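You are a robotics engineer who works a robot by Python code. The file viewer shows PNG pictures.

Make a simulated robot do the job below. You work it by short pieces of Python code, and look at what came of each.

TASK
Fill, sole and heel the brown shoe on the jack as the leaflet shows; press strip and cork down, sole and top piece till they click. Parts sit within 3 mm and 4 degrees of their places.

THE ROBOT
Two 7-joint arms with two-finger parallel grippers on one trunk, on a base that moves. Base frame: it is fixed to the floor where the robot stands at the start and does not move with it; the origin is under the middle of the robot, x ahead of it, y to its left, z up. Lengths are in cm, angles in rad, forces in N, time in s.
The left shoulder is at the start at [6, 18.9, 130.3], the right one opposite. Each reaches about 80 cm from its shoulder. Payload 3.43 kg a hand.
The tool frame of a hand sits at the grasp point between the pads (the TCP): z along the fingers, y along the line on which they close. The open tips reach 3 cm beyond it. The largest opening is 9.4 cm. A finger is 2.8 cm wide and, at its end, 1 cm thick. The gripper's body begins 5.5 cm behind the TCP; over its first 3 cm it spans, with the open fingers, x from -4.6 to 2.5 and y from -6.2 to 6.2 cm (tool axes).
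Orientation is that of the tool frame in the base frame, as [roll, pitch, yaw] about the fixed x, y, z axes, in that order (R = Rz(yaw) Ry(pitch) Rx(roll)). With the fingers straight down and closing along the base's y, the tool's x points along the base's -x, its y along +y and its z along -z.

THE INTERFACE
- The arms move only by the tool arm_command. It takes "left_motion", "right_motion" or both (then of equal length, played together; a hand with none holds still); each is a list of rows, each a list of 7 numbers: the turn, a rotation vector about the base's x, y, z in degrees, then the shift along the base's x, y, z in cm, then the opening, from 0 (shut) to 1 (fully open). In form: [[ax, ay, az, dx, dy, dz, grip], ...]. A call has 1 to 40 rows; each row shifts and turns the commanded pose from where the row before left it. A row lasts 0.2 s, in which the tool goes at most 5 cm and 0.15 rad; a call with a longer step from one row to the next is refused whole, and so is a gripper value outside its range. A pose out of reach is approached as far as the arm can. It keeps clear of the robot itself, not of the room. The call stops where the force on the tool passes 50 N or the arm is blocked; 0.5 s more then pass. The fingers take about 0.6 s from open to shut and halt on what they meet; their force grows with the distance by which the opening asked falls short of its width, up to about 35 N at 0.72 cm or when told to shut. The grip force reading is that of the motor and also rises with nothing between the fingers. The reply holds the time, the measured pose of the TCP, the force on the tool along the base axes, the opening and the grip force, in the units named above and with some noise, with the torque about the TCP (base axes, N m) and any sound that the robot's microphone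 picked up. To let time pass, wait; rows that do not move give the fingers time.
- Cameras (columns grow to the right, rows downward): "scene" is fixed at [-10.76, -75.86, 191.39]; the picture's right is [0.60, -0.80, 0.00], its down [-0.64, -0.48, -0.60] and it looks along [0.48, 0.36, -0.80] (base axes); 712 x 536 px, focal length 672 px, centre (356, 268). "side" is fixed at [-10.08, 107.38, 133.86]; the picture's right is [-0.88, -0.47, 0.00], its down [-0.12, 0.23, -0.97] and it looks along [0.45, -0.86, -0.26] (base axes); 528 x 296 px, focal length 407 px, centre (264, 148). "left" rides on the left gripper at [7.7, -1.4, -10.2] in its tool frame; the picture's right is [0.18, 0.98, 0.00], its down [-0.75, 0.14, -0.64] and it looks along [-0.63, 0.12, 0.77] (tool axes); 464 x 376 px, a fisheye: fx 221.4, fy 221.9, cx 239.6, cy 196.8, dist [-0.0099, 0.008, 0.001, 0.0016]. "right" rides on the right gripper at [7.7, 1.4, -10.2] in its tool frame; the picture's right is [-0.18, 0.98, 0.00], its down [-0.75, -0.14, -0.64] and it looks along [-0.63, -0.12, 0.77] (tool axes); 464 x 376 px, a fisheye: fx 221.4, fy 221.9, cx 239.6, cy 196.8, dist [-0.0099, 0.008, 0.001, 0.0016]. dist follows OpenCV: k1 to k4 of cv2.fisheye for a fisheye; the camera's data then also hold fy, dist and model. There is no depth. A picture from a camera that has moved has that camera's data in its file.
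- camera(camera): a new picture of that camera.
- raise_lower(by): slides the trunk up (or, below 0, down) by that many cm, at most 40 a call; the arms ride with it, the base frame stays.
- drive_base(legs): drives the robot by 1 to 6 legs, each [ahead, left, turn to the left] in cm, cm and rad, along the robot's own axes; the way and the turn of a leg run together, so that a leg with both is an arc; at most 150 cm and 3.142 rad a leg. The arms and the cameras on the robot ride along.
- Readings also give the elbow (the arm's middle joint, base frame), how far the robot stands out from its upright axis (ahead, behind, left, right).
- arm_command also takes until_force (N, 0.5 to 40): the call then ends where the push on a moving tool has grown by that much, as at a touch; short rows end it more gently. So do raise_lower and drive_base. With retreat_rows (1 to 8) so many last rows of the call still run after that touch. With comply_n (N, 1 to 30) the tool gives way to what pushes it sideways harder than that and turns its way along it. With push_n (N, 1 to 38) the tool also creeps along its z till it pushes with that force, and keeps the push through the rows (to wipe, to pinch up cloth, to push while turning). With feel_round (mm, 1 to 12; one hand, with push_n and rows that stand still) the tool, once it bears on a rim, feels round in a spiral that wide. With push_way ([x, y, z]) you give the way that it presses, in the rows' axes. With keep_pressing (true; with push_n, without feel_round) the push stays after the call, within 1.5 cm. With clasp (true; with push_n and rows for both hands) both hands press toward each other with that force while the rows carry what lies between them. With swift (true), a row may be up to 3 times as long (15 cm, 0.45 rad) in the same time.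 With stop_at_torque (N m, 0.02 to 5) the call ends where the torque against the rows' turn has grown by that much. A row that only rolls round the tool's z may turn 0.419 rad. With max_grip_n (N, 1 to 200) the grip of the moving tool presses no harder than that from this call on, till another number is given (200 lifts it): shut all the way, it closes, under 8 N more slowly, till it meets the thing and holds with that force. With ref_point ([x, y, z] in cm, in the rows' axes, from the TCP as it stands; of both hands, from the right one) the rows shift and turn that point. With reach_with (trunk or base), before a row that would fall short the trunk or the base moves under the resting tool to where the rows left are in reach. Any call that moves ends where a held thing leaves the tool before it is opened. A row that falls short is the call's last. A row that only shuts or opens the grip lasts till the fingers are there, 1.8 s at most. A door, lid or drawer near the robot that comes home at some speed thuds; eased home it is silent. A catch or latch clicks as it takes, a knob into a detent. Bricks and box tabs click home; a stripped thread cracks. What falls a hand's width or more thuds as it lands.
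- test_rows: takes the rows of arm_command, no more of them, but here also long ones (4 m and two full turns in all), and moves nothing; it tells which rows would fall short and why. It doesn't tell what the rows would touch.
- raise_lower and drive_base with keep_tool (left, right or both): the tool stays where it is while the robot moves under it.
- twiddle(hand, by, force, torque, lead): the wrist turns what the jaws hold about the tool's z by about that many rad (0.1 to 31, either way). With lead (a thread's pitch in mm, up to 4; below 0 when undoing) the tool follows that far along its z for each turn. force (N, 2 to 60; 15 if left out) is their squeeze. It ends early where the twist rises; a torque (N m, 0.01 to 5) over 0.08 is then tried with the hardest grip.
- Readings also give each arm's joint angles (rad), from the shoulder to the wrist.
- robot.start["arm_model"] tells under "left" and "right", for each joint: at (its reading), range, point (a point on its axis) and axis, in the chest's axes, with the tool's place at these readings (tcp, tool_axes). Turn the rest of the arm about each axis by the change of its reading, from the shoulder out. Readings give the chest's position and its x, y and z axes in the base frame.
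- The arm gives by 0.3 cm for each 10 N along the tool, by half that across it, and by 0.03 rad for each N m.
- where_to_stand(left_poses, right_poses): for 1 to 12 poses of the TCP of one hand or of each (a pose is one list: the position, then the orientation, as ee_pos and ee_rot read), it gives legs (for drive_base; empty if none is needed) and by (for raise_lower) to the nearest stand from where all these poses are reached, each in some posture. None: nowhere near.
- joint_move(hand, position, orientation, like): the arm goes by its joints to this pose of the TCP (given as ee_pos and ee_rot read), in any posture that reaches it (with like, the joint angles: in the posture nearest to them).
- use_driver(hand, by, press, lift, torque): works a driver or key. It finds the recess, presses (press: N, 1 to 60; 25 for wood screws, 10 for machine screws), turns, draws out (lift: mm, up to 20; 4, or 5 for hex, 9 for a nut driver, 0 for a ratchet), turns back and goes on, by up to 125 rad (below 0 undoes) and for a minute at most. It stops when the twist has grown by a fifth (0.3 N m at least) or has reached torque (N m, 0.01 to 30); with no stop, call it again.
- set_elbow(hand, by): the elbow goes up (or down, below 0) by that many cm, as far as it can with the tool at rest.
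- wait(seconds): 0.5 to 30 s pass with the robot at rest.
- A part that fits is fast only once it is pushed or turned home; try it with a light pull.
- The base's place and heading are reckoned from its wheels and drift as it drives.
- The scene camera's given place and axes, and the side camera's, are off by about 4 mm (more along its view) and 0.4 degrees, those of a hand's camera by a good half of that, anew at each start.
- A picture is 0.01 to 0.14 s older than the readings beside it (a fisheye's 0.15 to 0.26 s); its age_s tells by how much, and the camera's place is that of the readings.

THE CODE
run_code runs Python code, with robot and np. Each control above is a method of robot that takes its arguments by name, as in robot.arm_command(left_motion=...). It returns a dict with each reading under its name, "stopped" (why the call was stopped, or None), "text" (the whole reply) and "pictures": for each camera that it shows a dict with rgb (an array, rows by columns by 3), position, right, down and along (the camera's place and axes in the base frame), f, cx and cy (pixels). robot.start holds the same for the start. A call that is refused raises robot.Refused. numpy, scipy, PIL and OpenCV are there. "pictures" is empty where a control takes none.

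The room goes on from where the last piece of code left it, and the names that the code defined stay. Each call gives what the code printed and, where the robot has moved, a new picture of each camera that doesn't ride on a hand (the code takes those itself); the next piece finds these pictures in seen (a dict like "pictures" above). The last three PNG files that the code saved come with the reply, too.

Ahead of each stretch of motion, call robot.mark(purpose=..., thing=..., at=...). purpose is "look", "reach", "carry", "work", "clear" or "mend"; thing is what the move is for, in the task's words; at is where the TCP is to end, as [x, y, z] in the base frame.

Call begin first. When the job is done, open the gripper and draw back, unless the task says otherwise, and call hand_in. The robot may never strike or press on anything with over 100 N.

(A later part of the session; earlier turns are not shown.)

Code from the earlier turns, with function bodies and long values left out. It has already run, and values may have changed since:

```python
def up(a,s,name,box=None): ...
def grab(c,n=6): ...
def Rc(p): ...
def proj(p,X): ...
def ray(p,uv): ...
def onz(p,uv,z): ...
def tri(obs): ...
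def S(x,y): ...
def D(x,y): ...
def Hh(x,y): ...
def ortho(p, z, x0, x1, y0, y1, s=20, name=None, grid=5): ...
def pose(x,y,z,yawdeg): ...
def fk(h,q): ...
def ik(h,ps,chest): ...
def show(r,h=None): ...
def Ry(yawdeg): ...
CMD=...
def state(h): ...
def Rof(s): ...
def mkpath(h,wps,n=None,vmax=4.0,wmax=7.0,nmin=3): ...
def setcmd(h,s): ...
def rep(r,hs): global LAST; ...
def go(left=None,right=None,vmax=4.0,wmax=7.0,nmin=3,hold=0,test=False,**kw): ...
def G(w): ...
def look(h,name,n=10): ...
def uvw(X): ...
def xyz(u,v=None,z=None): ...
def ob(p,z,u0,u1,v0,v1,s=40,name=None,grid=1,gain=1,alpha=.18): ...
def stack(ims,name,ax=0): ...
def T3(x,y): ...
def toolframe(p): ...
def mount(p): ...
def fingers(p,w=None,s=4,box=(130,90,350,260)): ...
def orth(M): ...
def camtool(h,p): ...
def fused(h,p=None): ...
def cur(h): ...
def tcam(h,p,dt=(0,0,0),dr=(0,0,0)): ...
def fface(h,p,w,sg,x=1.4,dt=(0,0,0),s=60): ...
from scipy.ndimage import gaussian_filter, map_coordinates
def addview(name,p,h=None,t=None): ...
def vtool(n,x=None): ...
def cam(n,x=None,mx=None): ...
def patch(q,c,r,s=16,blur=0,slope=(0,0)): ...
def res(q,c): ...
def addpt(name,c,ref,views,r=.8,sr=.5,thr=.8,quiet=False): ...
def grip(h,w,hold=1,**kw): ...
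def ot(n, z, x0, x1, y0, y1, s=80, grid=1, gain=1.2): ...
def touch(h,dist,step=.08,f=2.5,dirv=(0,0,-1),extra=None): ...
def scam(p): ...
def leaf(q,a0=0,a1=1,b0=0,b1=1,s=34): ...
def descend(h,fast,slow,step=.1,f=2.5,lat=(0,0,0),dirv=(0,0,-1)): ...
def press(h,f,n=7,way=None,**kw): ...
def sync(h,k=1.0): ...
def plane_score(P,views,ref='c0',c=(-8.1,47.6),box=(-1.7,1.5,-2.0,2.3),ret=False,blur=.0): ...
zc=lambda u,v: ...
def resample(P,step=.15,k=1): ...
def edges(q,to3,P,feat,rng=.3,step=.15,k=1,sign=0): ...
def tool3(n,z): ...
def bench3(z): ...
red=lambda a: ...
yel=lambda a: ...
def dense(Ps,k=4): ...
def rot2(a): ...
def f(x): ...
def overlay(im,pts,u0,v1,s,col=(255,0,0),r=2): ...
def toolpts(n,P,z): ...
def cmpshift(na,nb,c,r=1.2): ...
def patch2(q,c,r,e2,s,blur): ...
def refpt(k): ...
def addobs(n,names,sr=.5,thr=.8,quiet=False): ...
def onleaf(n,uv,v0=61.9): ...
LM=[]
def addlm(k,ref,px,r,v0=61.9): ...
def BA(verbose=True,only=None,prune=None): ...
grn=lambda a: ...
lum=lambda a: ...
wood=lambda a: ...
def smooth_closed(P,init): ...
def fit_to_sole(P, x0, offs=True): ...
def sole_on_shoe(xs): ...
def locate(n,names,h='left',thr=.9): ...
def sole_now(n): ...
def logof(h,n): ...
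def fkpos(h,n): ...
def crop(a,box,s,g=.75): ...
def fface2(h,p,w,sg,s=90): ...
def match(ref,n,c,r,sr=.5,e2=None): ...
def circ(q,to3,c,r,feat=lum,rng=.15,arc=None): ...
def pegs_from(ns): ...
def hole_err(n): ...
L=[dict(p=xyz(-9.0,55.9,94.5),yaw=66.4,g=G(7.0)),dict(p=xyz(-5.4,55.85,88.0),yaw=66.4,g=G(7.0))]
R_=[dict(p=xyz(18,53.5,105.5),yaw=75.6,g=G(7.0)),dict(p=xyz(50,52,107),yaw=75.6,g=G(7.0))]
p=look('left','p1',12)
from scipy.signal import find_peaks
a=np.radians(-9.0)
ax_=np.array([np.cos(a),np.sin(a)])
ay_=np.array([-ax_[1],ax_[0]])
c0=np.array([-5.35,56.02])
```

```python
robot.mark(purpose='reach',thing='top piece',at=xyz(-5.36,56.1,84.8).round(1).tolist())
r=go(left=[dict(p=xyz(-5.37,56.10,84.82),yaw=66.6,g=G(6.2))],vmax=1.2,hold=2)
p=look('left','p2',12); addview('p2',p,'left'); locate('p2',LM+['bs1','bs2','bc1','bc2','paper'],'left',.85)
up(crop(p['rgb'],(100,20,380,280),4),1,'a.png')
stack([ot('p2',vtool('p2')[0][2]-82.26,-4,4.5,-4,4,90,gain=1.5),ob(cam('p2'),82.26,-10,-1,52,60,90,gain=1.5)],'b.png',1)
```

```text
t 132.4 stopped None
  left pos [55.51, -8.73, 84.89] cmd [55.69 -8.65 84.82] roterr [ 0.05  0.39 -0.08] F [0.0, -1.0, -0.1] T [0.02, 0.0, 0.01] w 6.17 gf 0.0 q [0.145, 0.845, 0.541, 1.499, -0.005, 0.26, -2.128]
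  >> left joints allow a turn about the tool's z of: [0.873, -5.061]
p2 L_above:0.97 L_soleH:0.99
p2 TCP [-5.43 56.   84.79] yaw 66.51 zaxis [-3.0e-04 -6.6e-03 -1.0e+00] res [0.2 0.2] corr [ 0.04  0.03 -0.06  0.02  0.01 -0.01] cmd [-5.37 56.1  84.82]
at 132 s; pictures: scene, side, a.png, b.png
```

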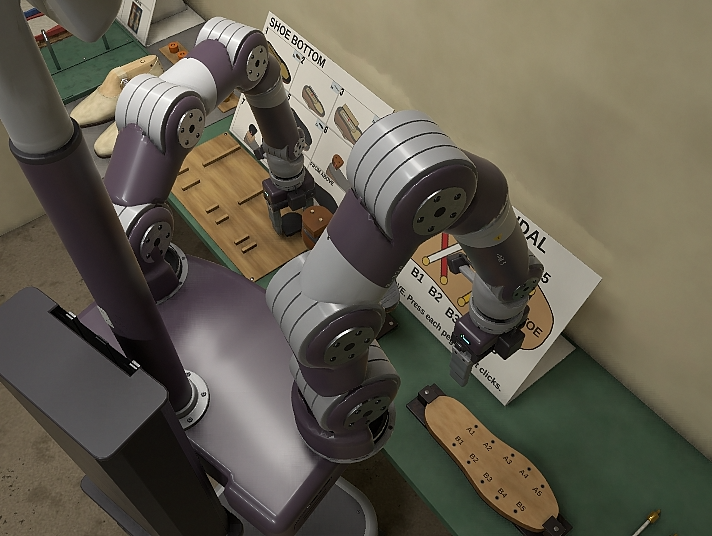

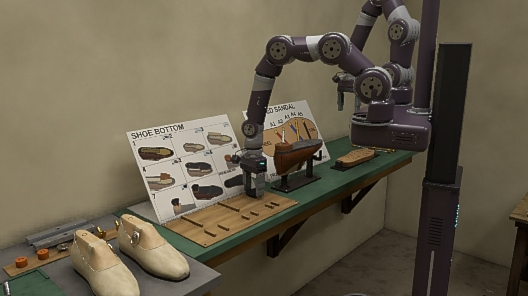

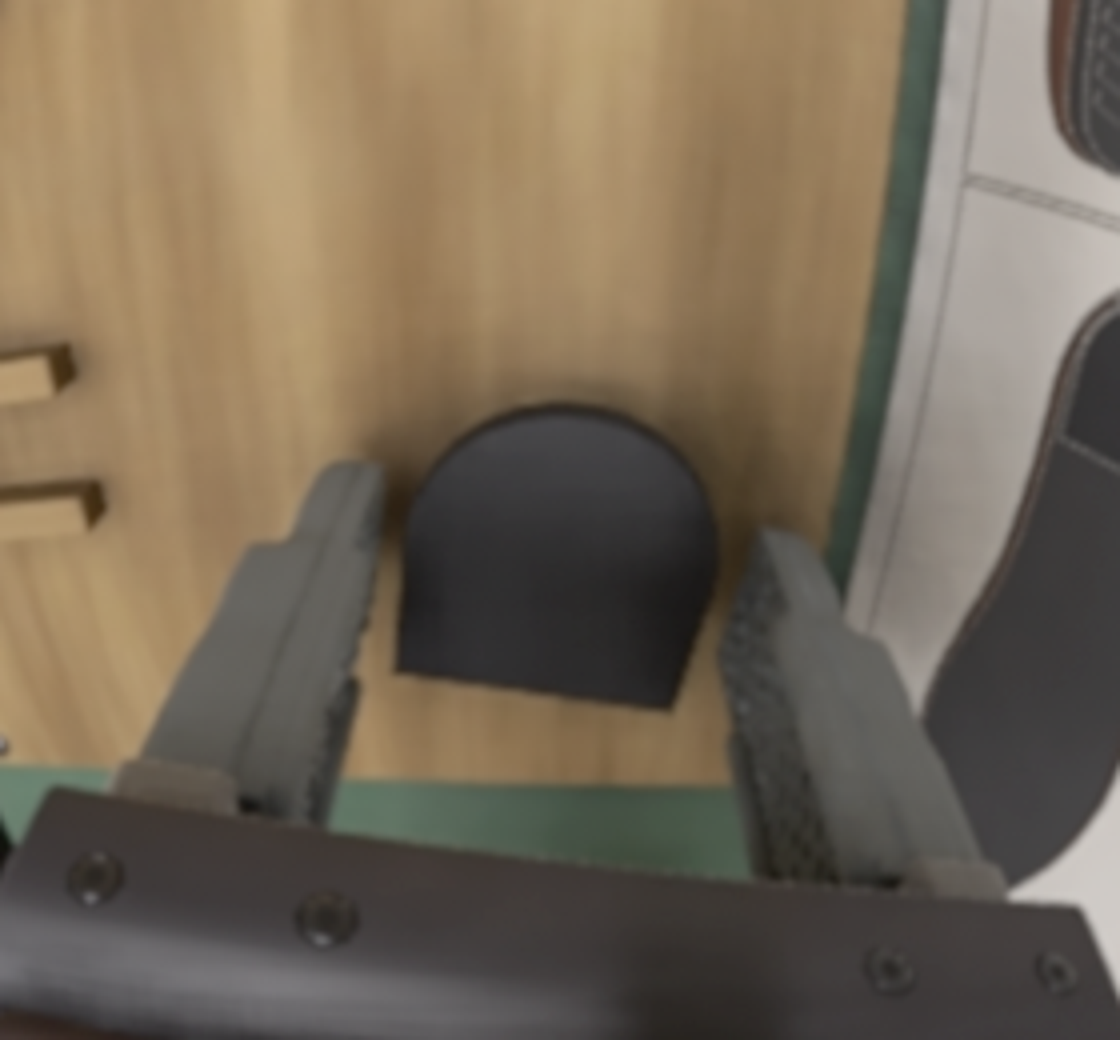

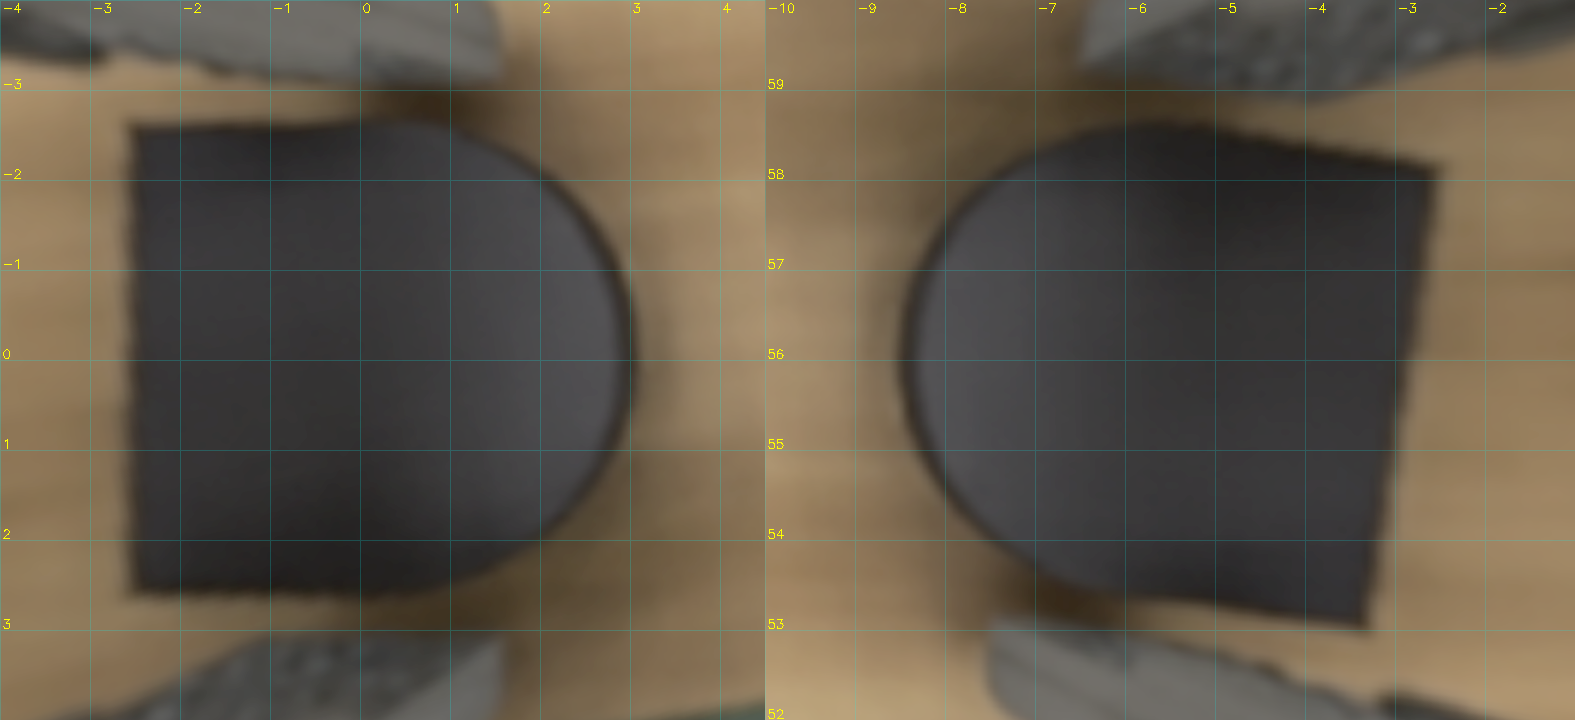

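```python
robot.mark(purpose='reach',thing='top piece',at=xyz(-5.37,56.1,84.8).round(1).tolist())
r=robot.arm_command(left_motion=[[0,0,0,0,0,-.05,G(5.5)],[0,0,0,0,0,0,G(4.4)],[0,0,0,0,0,0,G(4.4)],[0,0,0,0,0,0,G(4.4)]],max_grip_n=35)
CMD['left']['p']=CMD['left']['p']+np.array([0,0,-.05]); CMD['left']['g']=G(4.4); rep(r,['left'])
p=look('left','p3',12); addview('p3',p,'left'); locate('p3',LM+['bs1','bs2','bc1','bc2','paper'],'left',.85)
up(crop(p['rgb'],(100,20,380,280),4),1,'a.png')
stack([ot('p3',vtool('p3')[0][2]-82.26,-4,4.5,-4,4,90,gain=1.5)],'b.png',1)
```

```text
t 133.8 stopped None
  left pos [55.62, -8.64, 84.85] cmd [55.69 -8.65 84.77] roterr [-0.38  0.13 -0.02] F [-0.6, -0.6, 0.2] T [0.0, 0.04, 0.03] w 5.23 gf 29.7 q [0.15, 0.846, 0.541, 1.497, 0.024, 0.258, -2.161]
  >> left joints allow a turn about the tool's z of: [0.873, -5.061]
p3 L_above:0.97 L_soleH:0.99
p3 TCP [-5.44 56.04 84.78] yaw 66.56 zaxis [ 6.8e-03 -6.0e-04 -1.0e+00] res [0.3 0.2] corr [ 0.03  0.06 -0.13  0.02  0.02 -0.  ] cmd [-5.37 56.1  84.77]
at 134 s; pictures: scene, side, a.png, b.png
```

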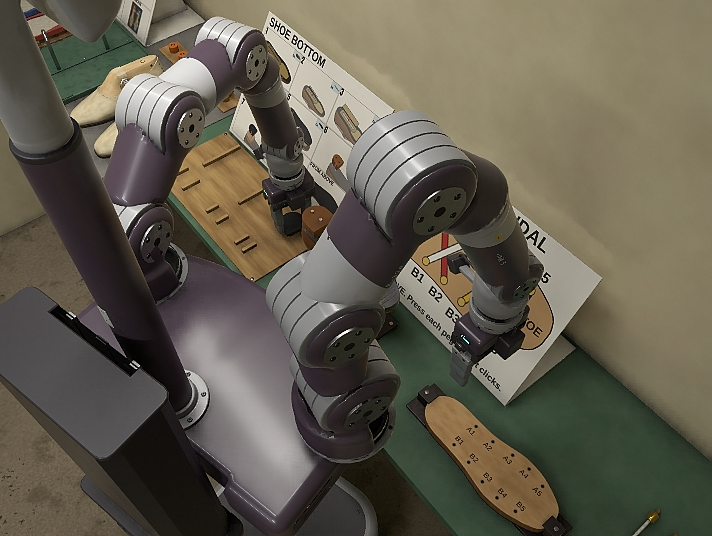

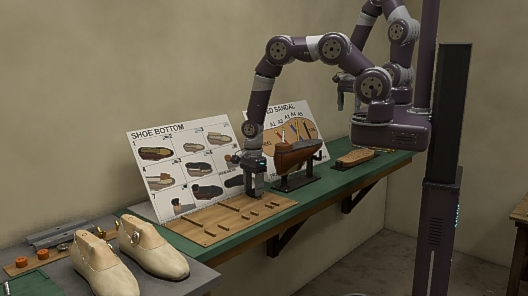

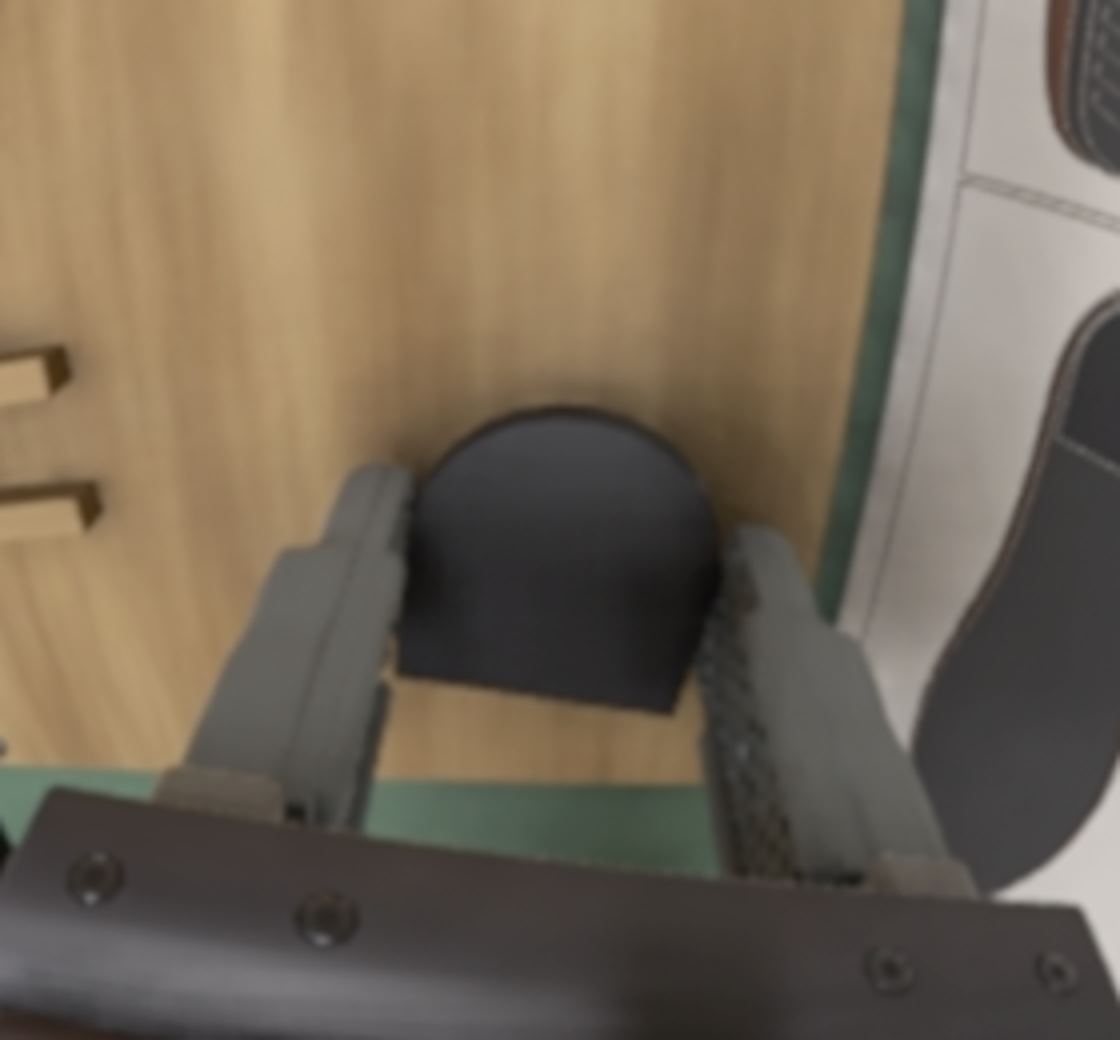

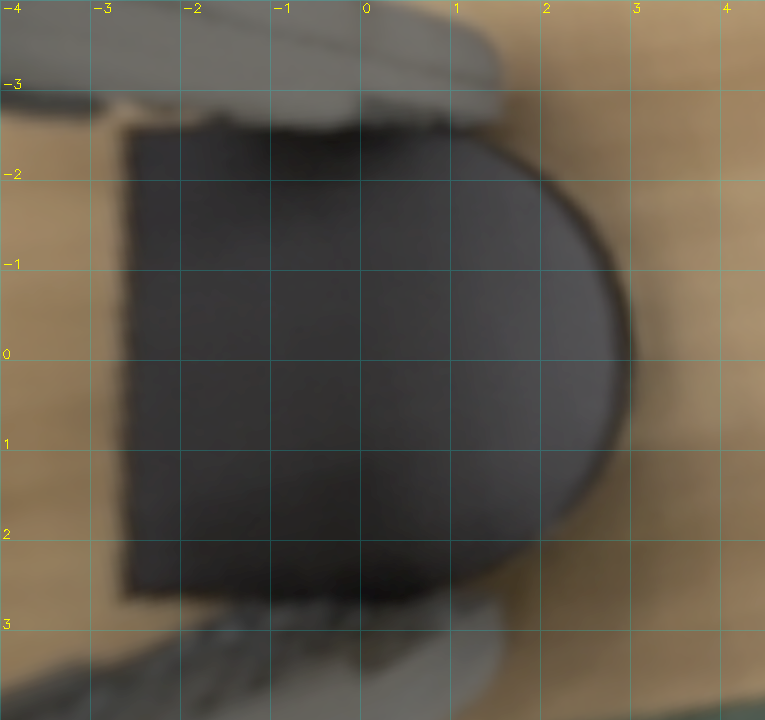

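```python
robot.mark(purpose='carry',thing='top piece',at=xyz(7.44,53.8,100.6).round(1).tolist())
L=[dict(p=xyz(-5.37,56.08,86.8),yaw=66.6,g=G(3.5)),dict(p=xyz(-4.4,55.6,95),yaw=70),dict(p=xyz(-1.6,54.8,101.6),yaw=73.5),dict(p=xyz(3.5,54.05,103.0),yaw=75.3),dict(p=xyz(7.44,53.82,102.1),yaw=75.7)]
PP=go(left=L,vmax=3.2,hold=2,test=True)
print(np.array([uvw(a[:3]) for a in PP['left'][1]]).round(1))
r=go(left=L,vmax=3.2,hold=2)
p=look('left','p4',14); addview('p4',p,'left'); locate('p4',LM+['bs1','bs2','bc1','bc2','paper'],'left',.85)
up(crop(p['rgb'],(100,20,380,280),4),1,'a.png')
stack([ot('p4',2.5,-4,5.5,-4,4,80,gain=1.5),ob(cam('p4'),97.45,2,11.5,49.8,57.8,80,gain=1.5)],'b.png',1)
```

```text
11 rows every row is in reach
[[ -5.4  56.1  84.8]
 [ -5.4  56.1  85.6]
 [ -5.4  56.1  87.7]
 [ -5.1  55.9  90.7]
 [ -4.6  55.7  93.7]
 [ -4.   55.5  96.7]
 [ -2.9  55.1  99.8]
 [ -1.3  54.7 101.8]
 [  1.6  54.3 102.8]
 [  4.6  54.  102.9]
 [  6.7  53.8 102.4]
 [  7.4  53.8 102.1]]
t 136.5 stopped None
  left pos [50.19, -20.39, 102.13] cmd [ 50.31 -20.5  102.1 ] roterr [-0.16  0.08 -0.18] F [0.7, 0.0, 0.9] T [0.0, 0.01, -0.02] w 5.23 gf 30.2 q [-0.183, 0.267, 0.487, 1.916, 0.009, 0.471, -1.655]
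  >> left joints allow a turn about the tool's z of: [1.222, -4.538]
p4 L_heel:1.00 L_above:0.99 L_soleT:1.00 L_1x:1.00 S_HE:0.98 S_C:0.99 S_FROM:0.95 S_H:0.99 S_FR:0.96 S_top:0.99 bs2:0.91 bc1:0.97 bc2:0.95
p4 TCP [  7.31  53.69 102.08] yaw 75.44 zaxis [ 0.0028 -0.0014 -1.    ] res [0.1 0.1 0.1 0.  0.1 0.2 0.1 0.1 0.1 0.2 0.1 0.1 0. ] corr [ 0.13 -0.03 -0.07  0.04  0.   -0.04] cmd [  7.44  53.82 102.1 ]
at 137 s; pictures: scene, side, a.png, b.png
```

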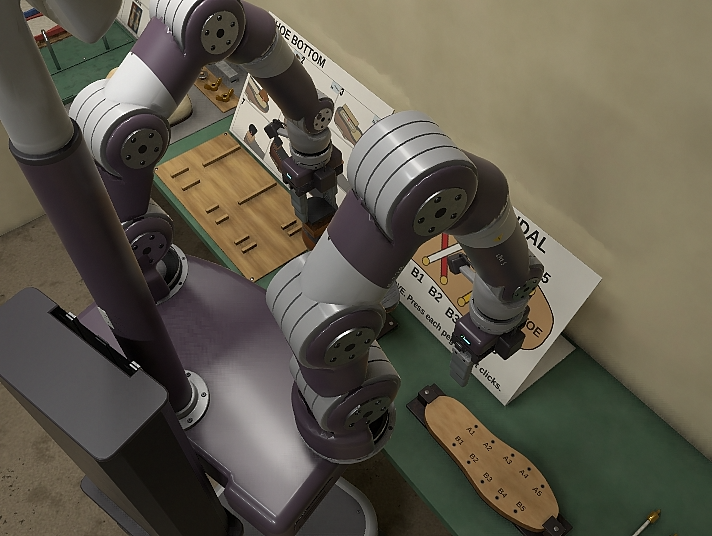

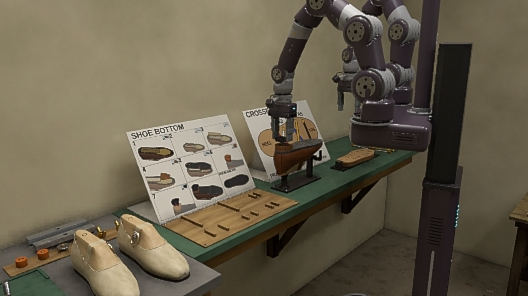

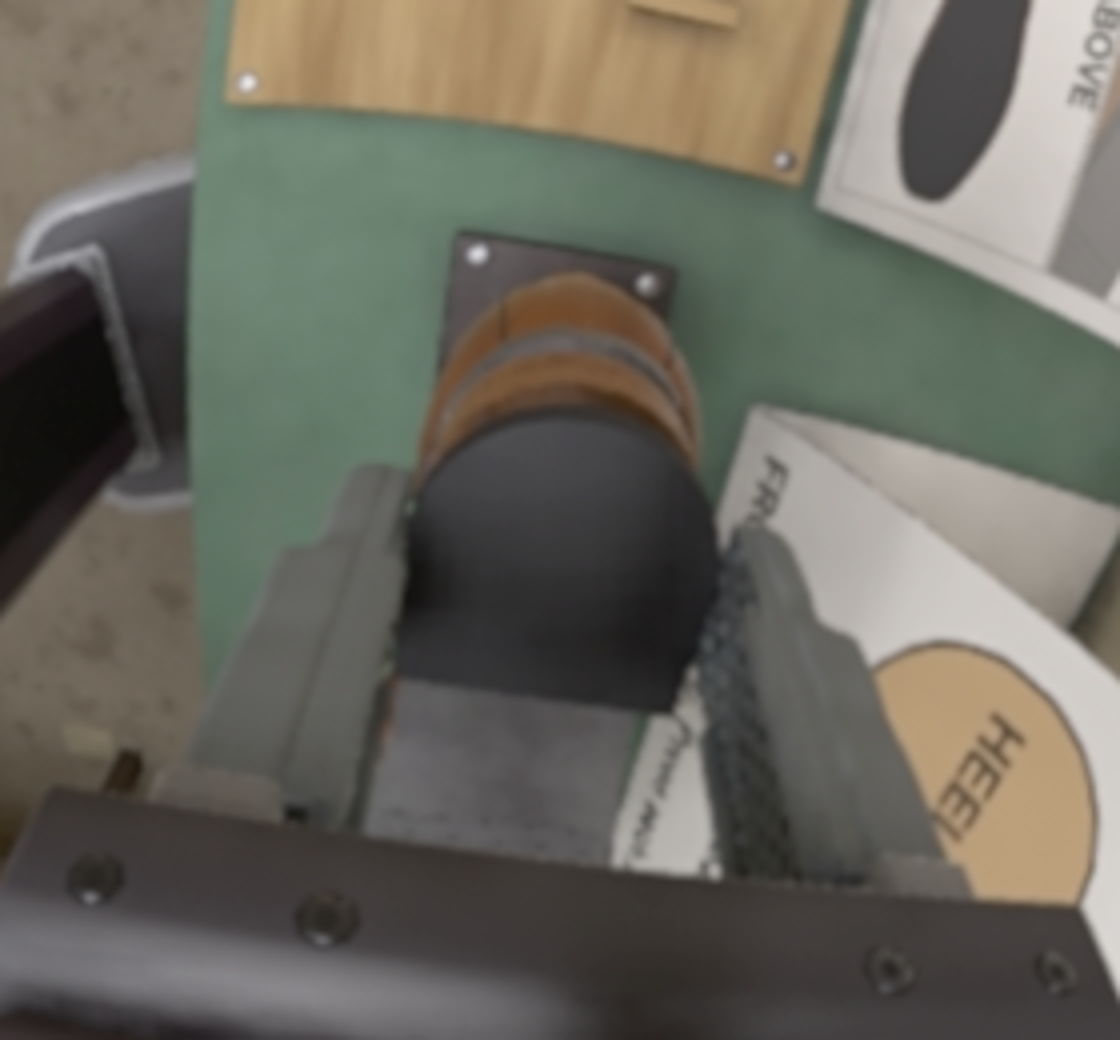

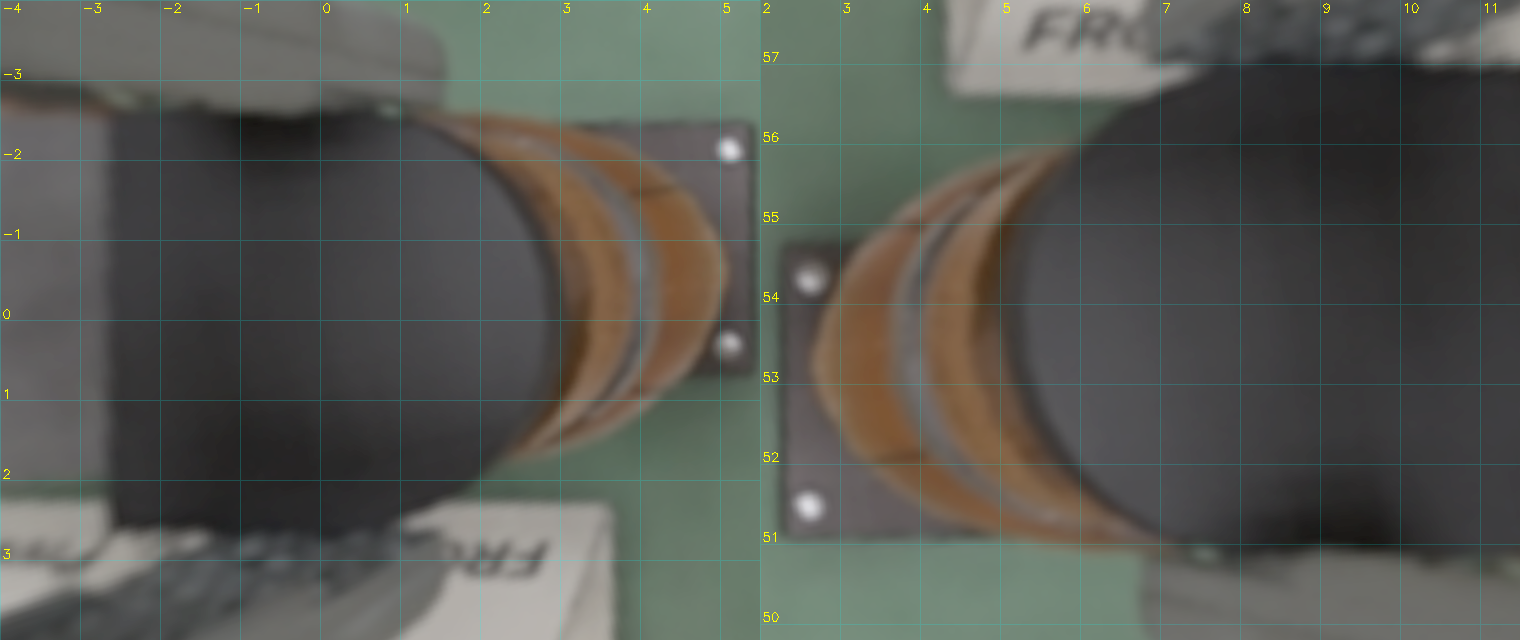

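```python
def prof(q,to3,p0,d,perp,offs,rng,feat):
    ss=np.arange(-rng,rng,.01); P=np.array(p0)+ss[None,:,None]*np.array(d)+np.array(offs)[:,None,None]*np.array(perp)
    uv=proj(q,to3(P[...,0],P[...,1])); F=feat(q['rgb'].astype(float)); I=map_coordinates(F,[uv[...,1],uv[...,0]],order=3).mean(0)
    g=np.gradient(gaussian_filter(I,3)); pk,_=find_peaks(np.abs(g),height=.35*np.abs(g).max())
    return [(round(float(np.dot(np.array(p0)+ss[i]*np.array(d),d)),2),round(float(g[i]),1)) for i in pk]
Rr=lambda a:a[...,0]; RB=lambda a:a[...,0]-a[...,2]; RG=lambda a:a[...,0]-a[...,1]; Bb=lambda a:a[...,2]
o5=np.linspace(-.25,.25,6)
for n in ['p3','p4']:
    q=cam(n); T=tool3(n,2.52)
    print(n,'flat',[prof(q,T,(-2.6,y),(1,0),(0,1),o5,.35,Rr) for y in (-2,-1,0,1,2)])
    print(n,'round',prof(q,T,(2.85,0),(1,0),(0,1),o5,.4,Rr),prof(q,T,(2.85,0),(1,0),(0,1),o5,.4,Bb))
    print(n,'sides',prof(q,T,(-2.2,2.6),(0,1),(1,0),o5,.3,Rr),prof(q,T,(-2.3,-2.6),(0,1),(1,0),o5*.6,.2,Rr))
q=cam('rh10'); T=bench3(97.45)
print('heel flat',[prof(q,T,(10.05,v),(1,0),(0,1),o5,.35,RB) for v in (51.8,52.8,53.8,54.8,55.8)])
print('heel round',prof(q,T,(4.65,53.8),(1,0),(0,1),o5,.3,Bb))
print('heel sides',[(prof(q,T,(u,51.2),(0,1),(1,0),o5,.3,RG),prof(q,T,(u,56.4),(0,1),(1,0),o5,.25,Rr)) for u in (7.5,8.5,9.5)])
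print('pegs',circ(q,bench3(97.8),(6.03,53.8),.3),circ(q,bench3(97.8),(8.63,53.8),.3))
q=cam('p4'); print('heel round p4',prof(q,T,(4.65,53.8),(1,0),(0,1),o5,.3,Rr))
```

```text
p3 flat [[(-2.64, -3.1)], [(-2.65, -3.4)], [(-2.66, -2.9)], [(-2.68, -2.6)], [(-2.66, -3.0)]]
p3 round [(2.81, -1.2), (3.06, 2.8)] [(2.81, -1.5), (3.06, 1.6)]
p3 sides [(2.68, 3.0)] [(-2.59, -2.8)]
p4 flat [[(-2.67, -1.5)], [(-2.69, -1.1)], [(-2.68, -1.2)], [(-2.67, -1.5)], [(-2.68, -1.4)]]
p4 round [(2.8, -0.9), (3.07, 0.7)] [(2.8, -1.1), (3.18, -0.4)]
p4 sides [(2.65, 3.8)] [(-2.63, -1.1)]
heel flat [[(10.07, -1.4)], [(10.06, -1.3)], [(10.05, -1.3)], [(10.04, -1.2)], [(10.01, -1.2)]]
heel round [(4.66, 1.8)]
heel sides [([(51.16, 1.7)], [(56.4, -2.6), (56.56, 3.3)]), ([(51.17, 1.7)], [(56.4, -2.1), (56.57, 2.9)]), ([(51.15, 1.7)], [(56.41, -1.4), (56.57, 3.7)])]
pegs [ 6.046 53.792  0.283] [ 8.634 53.793  0.282]
heel round p4 [(4.65, -2.0)]
at 137 s; pictures: none, as the robot has not moved
```

```python
robot.mark(purpose='carry',thing='top piece',at=xyz(7.45,53.8,100.55).round(1).tolist())
F0=np.array(LAST['left_force'])
r=descend('left',.9,1.0,step=.1,f=2.5,lat=xyz(.14,.10,0))
p=look('left','p5',14); addview('p5',p,'left'); locate('p5',LM+['bs1','bs2','bc1','bc2','paper'],'left',.85)
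up(crop(p['rgb'],(100,20,380,280),4),1,'a.png')
stack([ot('p5',2.5,-4,5.5,-4,4,80,gain=1.5),ob(cam('p5'),97.45,2,11.5,49.8,57.8,80,gain=1.5)],'b.png',1)
pd3=grab('side',10); up(crop(pd3['rgb'],(260,115,340,185),12),1,'c.png')
```

```text
t 138.5 stopped stopped in row 7 (left hand): the force on the tool changed by as much as was asked; the commanded pose now lies on the row's line, as far along as the tool got
  left pos [50.25, -20.6, 100.95] cmd [ 50.38 -20.66 100.95] roterr [-0.16  0.08 -0.18] F [0.2, -0.6, 0.2] T [0.03, -0.02, 0.0] w 5.23 gf 30.7 q [-0.194, 0.295, 0.503, 1.902, 0.007, 0.442, -1.644]
  >> left joints allow a turn about the tool's z of: [1.222, -4.538]
  >> stopped in row 7 (left hand): the force on the tool changed by as much as was asked; the commanded pose now lies on the row's line, as far along as the tool got
p5 L_above:0.99 L_soleT:1.00 L_1x:0.99 S_HE:0.99 S_C:0.99 S_FROM:0.92 S_H:0.99 S_FR:0.96 S_top:0.99 bs2:0.91 bc1:0.97 bc2:0.95
p5 TCP [  7.63  53.82 100.91] yaw 75.45 zaxis [ 0.003  -0.0017 -1.    ] res [0.1 0.1 0.1 0.  0.2 0.3 0.  0.1 0.1 0.3 0.2 0.1] corr [ 0.05 -0.07 -0.04 -0.    0.01 -0.07] cmd [  7.58  53.92 100.95]
at 138 s; pictures: scene, side, a.png, b.png, c.png
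```

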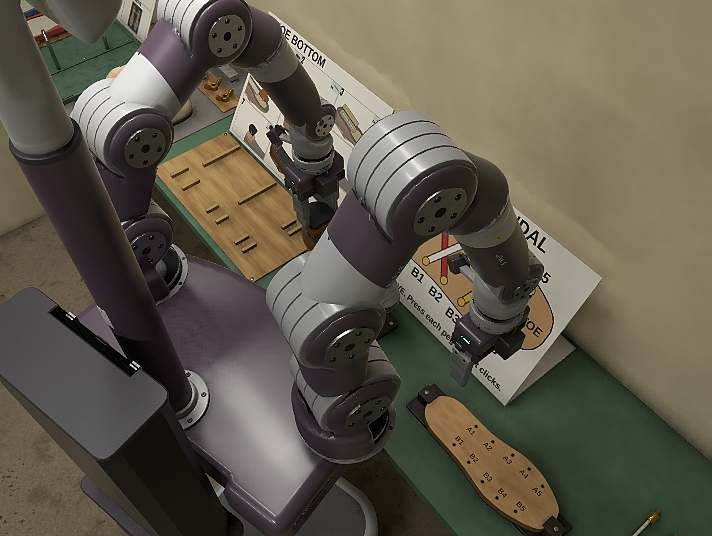

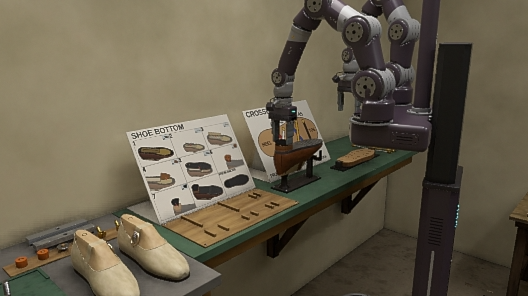

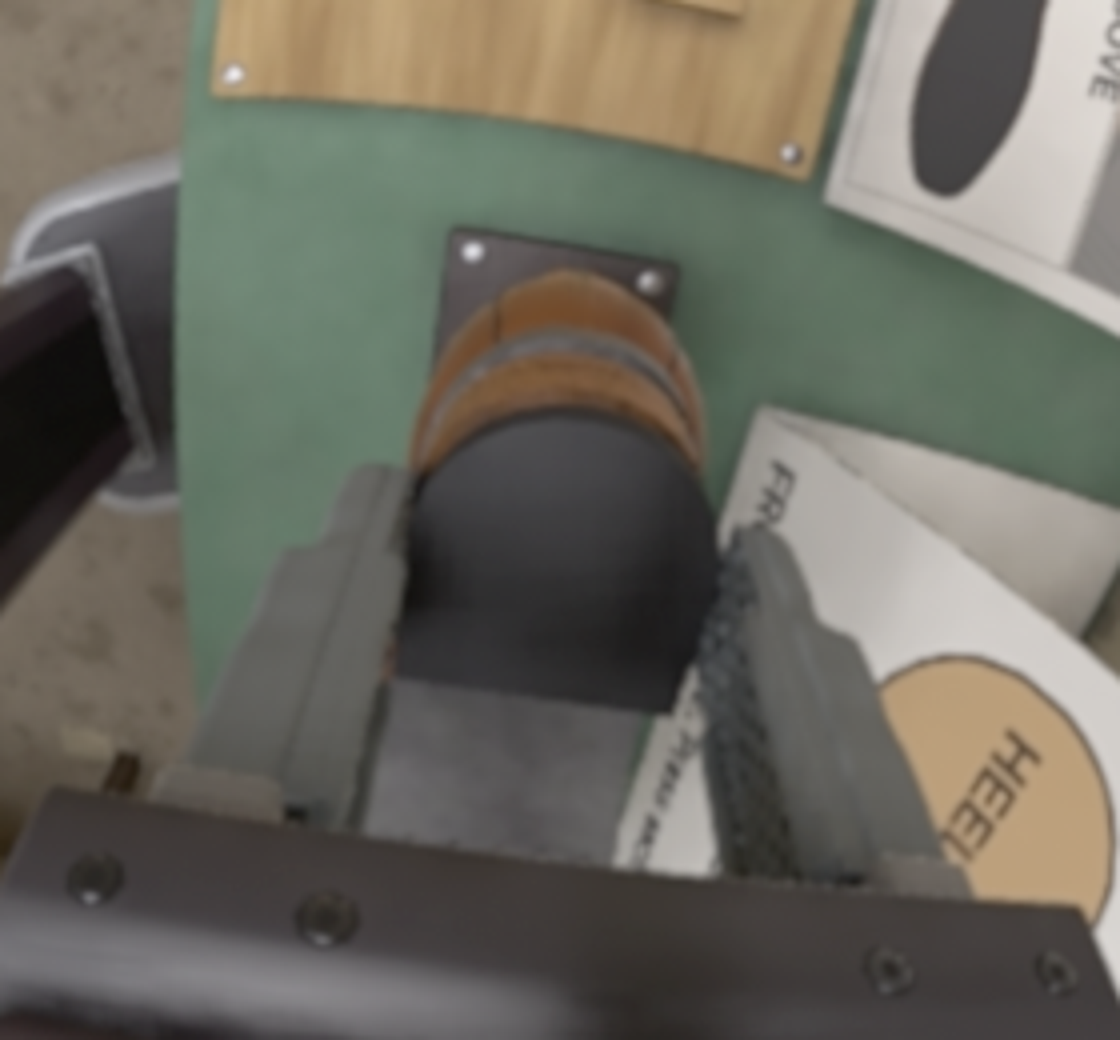

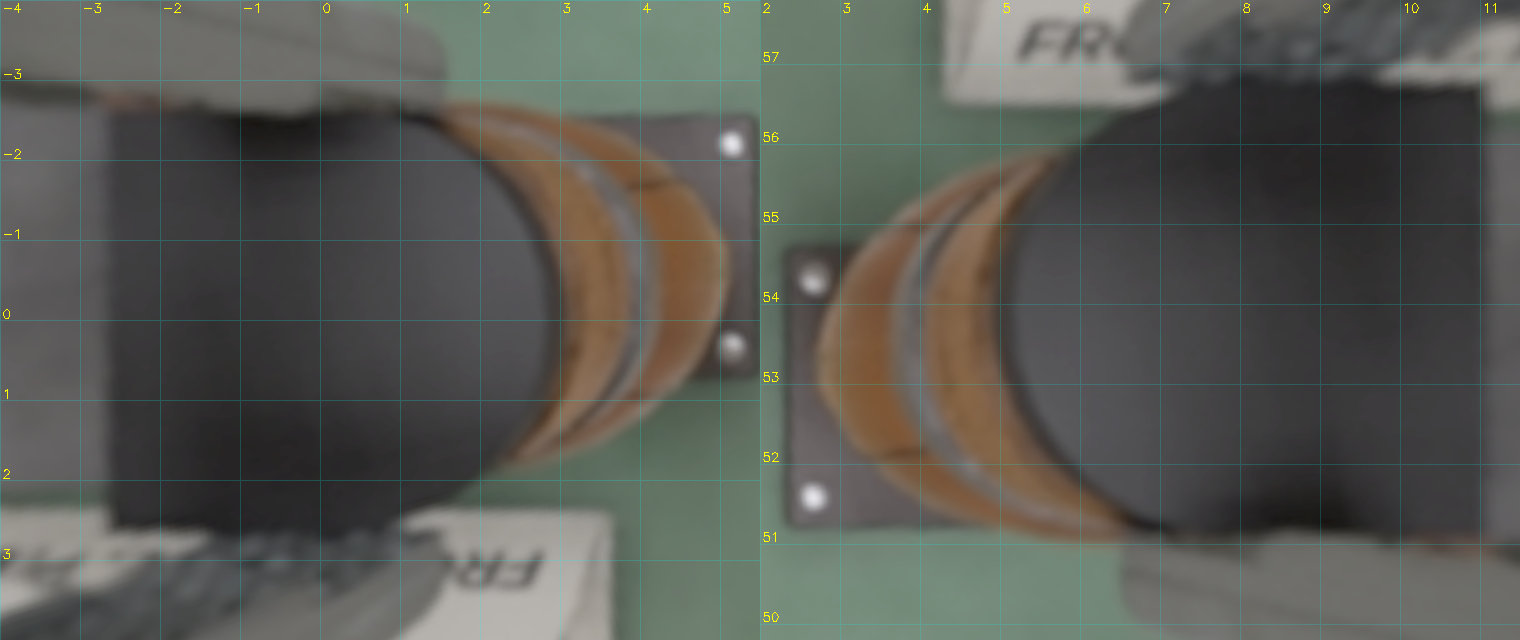

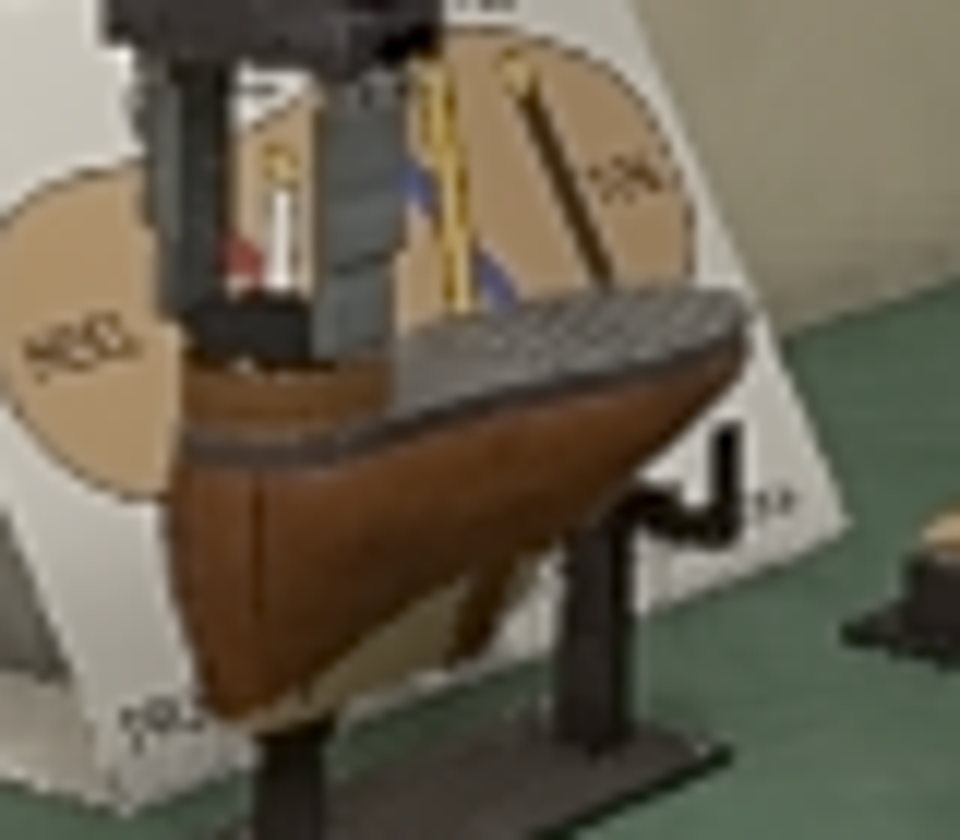

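```python
robot.mark(purpose='carry',thing='top piece',at=xyz(7.45,53.8,100.55).round(1).tolist())
r=go(left=[dict(d=xyz(-.17,-.02,.03),yaw=75.9)],nmin=1,hold=2)
p=look('left','p6',14); addview('p6',p,'left'); locate('p6',LM+['bs1','bs2','bc1','bc2','paper'],'left',.85)
q=cam('p6'); T=tool3('p6',2.52)
print('flat',[prof(q,T,(-2.6,y),(1,0),(0,1),o5,.35,Rr) for y in (-2,0,2)],'round',prof(q,T,(2.85,0),(1,0),(0,1),o5,.6,Rr))
stack([ot('p6',2.5,-4,5.5,-4,4,80,gain=1.5),ob(cam('p6'),97.45,2,11.5,49.8,57.8,80,gain=1.5)],'b.png',1)
```

```text
t 139.1 stopped None
  left pos [50.45, -20.55, 100.95] cmd [ 50.4  -20.49 100.98] roterr [-0.16  0.07  0.02] F [1.0, -0.6, -0.6] T [-0.01, -0.02, 0.0] w 5.23 gf 30.6 q [-0.188, 0.295, 0.501, 1.901, 0.007, 0.445, -1.641]
  >> left joints allow a turn about the tool's z of: [1.222, -4.538]
p6 L_heel:0.88 L_above:0.99 L_soleT:1.00 L_1x:0.99 S_HE:0.98 S_C:0.99 S_H:0.99 S_FR:0.96 S_top:0.99 bs2:0.90 bc1:0.97 bc2:0.96
p6 TCP [  7.44  53.83 100.93] yaw 75.97 zaxis [ 0.0029 -0.0025 -1.    ] res [0.9 0.1 0.1 0.1 0.  0.2 0.  0.  0.  0.4 0.1 0.2] corr [-0.01  0.06 -0.02 -0.01  0.07  0.04] cmd [  7.41  53.9  100.98]
flat [[(-2.68, -1.0)], [(-2.67, -1.1)], [(-2.69, -1.3)]] round [(3.14, 3.3)]
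at 139 s; pictures: scene, side, b.png
```

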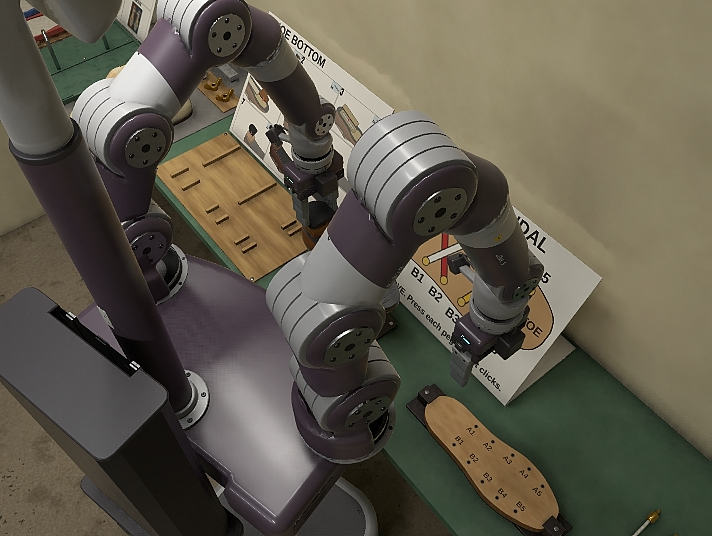

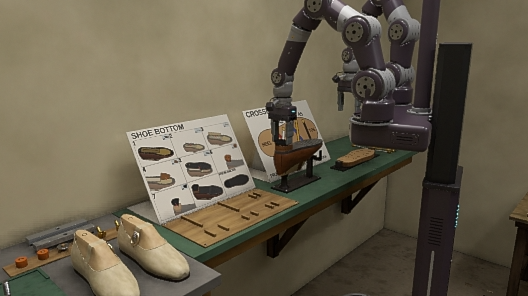

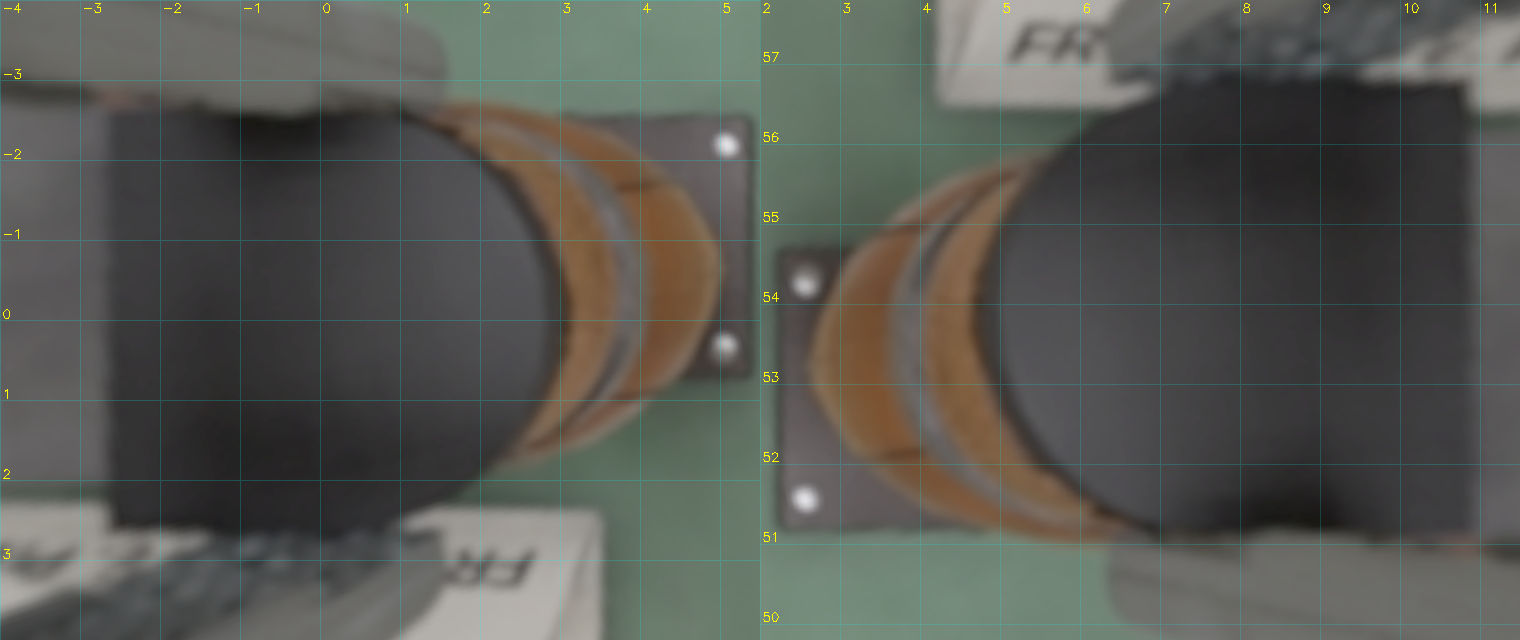

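```python
robot.mark(purpose='carry',thing='top piece',at=xyz(7.44,53.8,100.5).round(1).tolist())
r=descend('left',0,.8,step=.08,f=4)
p=look('left','p7',14); addview('p7',p,'left'); locate('p7',LM+['bs1','bs2','bc1','bc2','paper'],'left',.85)
q=cam('p7'); T=tool3('p7',2.52)
print('flat',[prof(q,T,(-2.6,y),(1,0),(0,1),o5,.35,Rr) for y in (-2,0,2)],'round',prof(q,T,(2.85,0),(1,0),(0,1),o5,.6,Rr))
stack([ot('p7',2.5,-4,5.5,-4,4,80,gain=1.5),ob(cam('p7'),97.45,2,11.5,49.8,57.8,80,gain=1.5)],'b.png',1)
pd4=grab('side',10); stack([crop(pd3['rgb'],(265,125,315,170),14),crop(pd4['rgb'],(265,125,315,170),14)],'c.png',1)
```

```text
t 140.6 stopped stopped in row 5 (left hand): the force on the tool changed by as much as was asked; the commanded pose now lies on the row's line, as far along as the tool got
  left pos [50.35, -20.58, 101.03] cmd [ 50.4  -20.49 101.03] roterr [-0.16  0.07  0.02] F [-0.3, -0.5, 1.1] T [-0.02, 0.01, 0.01] w 5.23 gf 30.5 q [-0.187, 0.297, 0.503, 1.901, 0.009, 0.443, -1.642]
  >> left joints allow a turn about the tool's z of: [1.222, -4.538]
  >> stopped in row 5 (left hand): the force on the tool changed by as much as was asked; the commanded pose now lies on the row's line, as far along as the tool got
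p7 L_heel:0.87 L_above:0.99 L_soleT:1.00 L_1x:1.00 S_HE:0.98 S_C:0.99 S_H:0.99 S_FR:0.96 S_top:0.98 bs2:0.90 bc1:0.97 bc2:0.95
p7 TCP [  7.43  53.82 100.89] yaw 75.97 zaxis [ 0.0031 -0.0025 -1.    ] res [0.8 0.2 0.1 0.1 0.1 0.4 0.1 0.  0.3 0.2 0.1 0.1] corr [ 0.06  0.   -0.09  0.    0.04 -0.01] cmd [  7.41  53.9  101.03]
flat [[(-2.68, -1.0)], [(-2.68, -1.1)], [(-2.69, -1.2)]] round [(3.11, 3.1)]
at 141 s; pictures: scene, side, b.png, c.png
```

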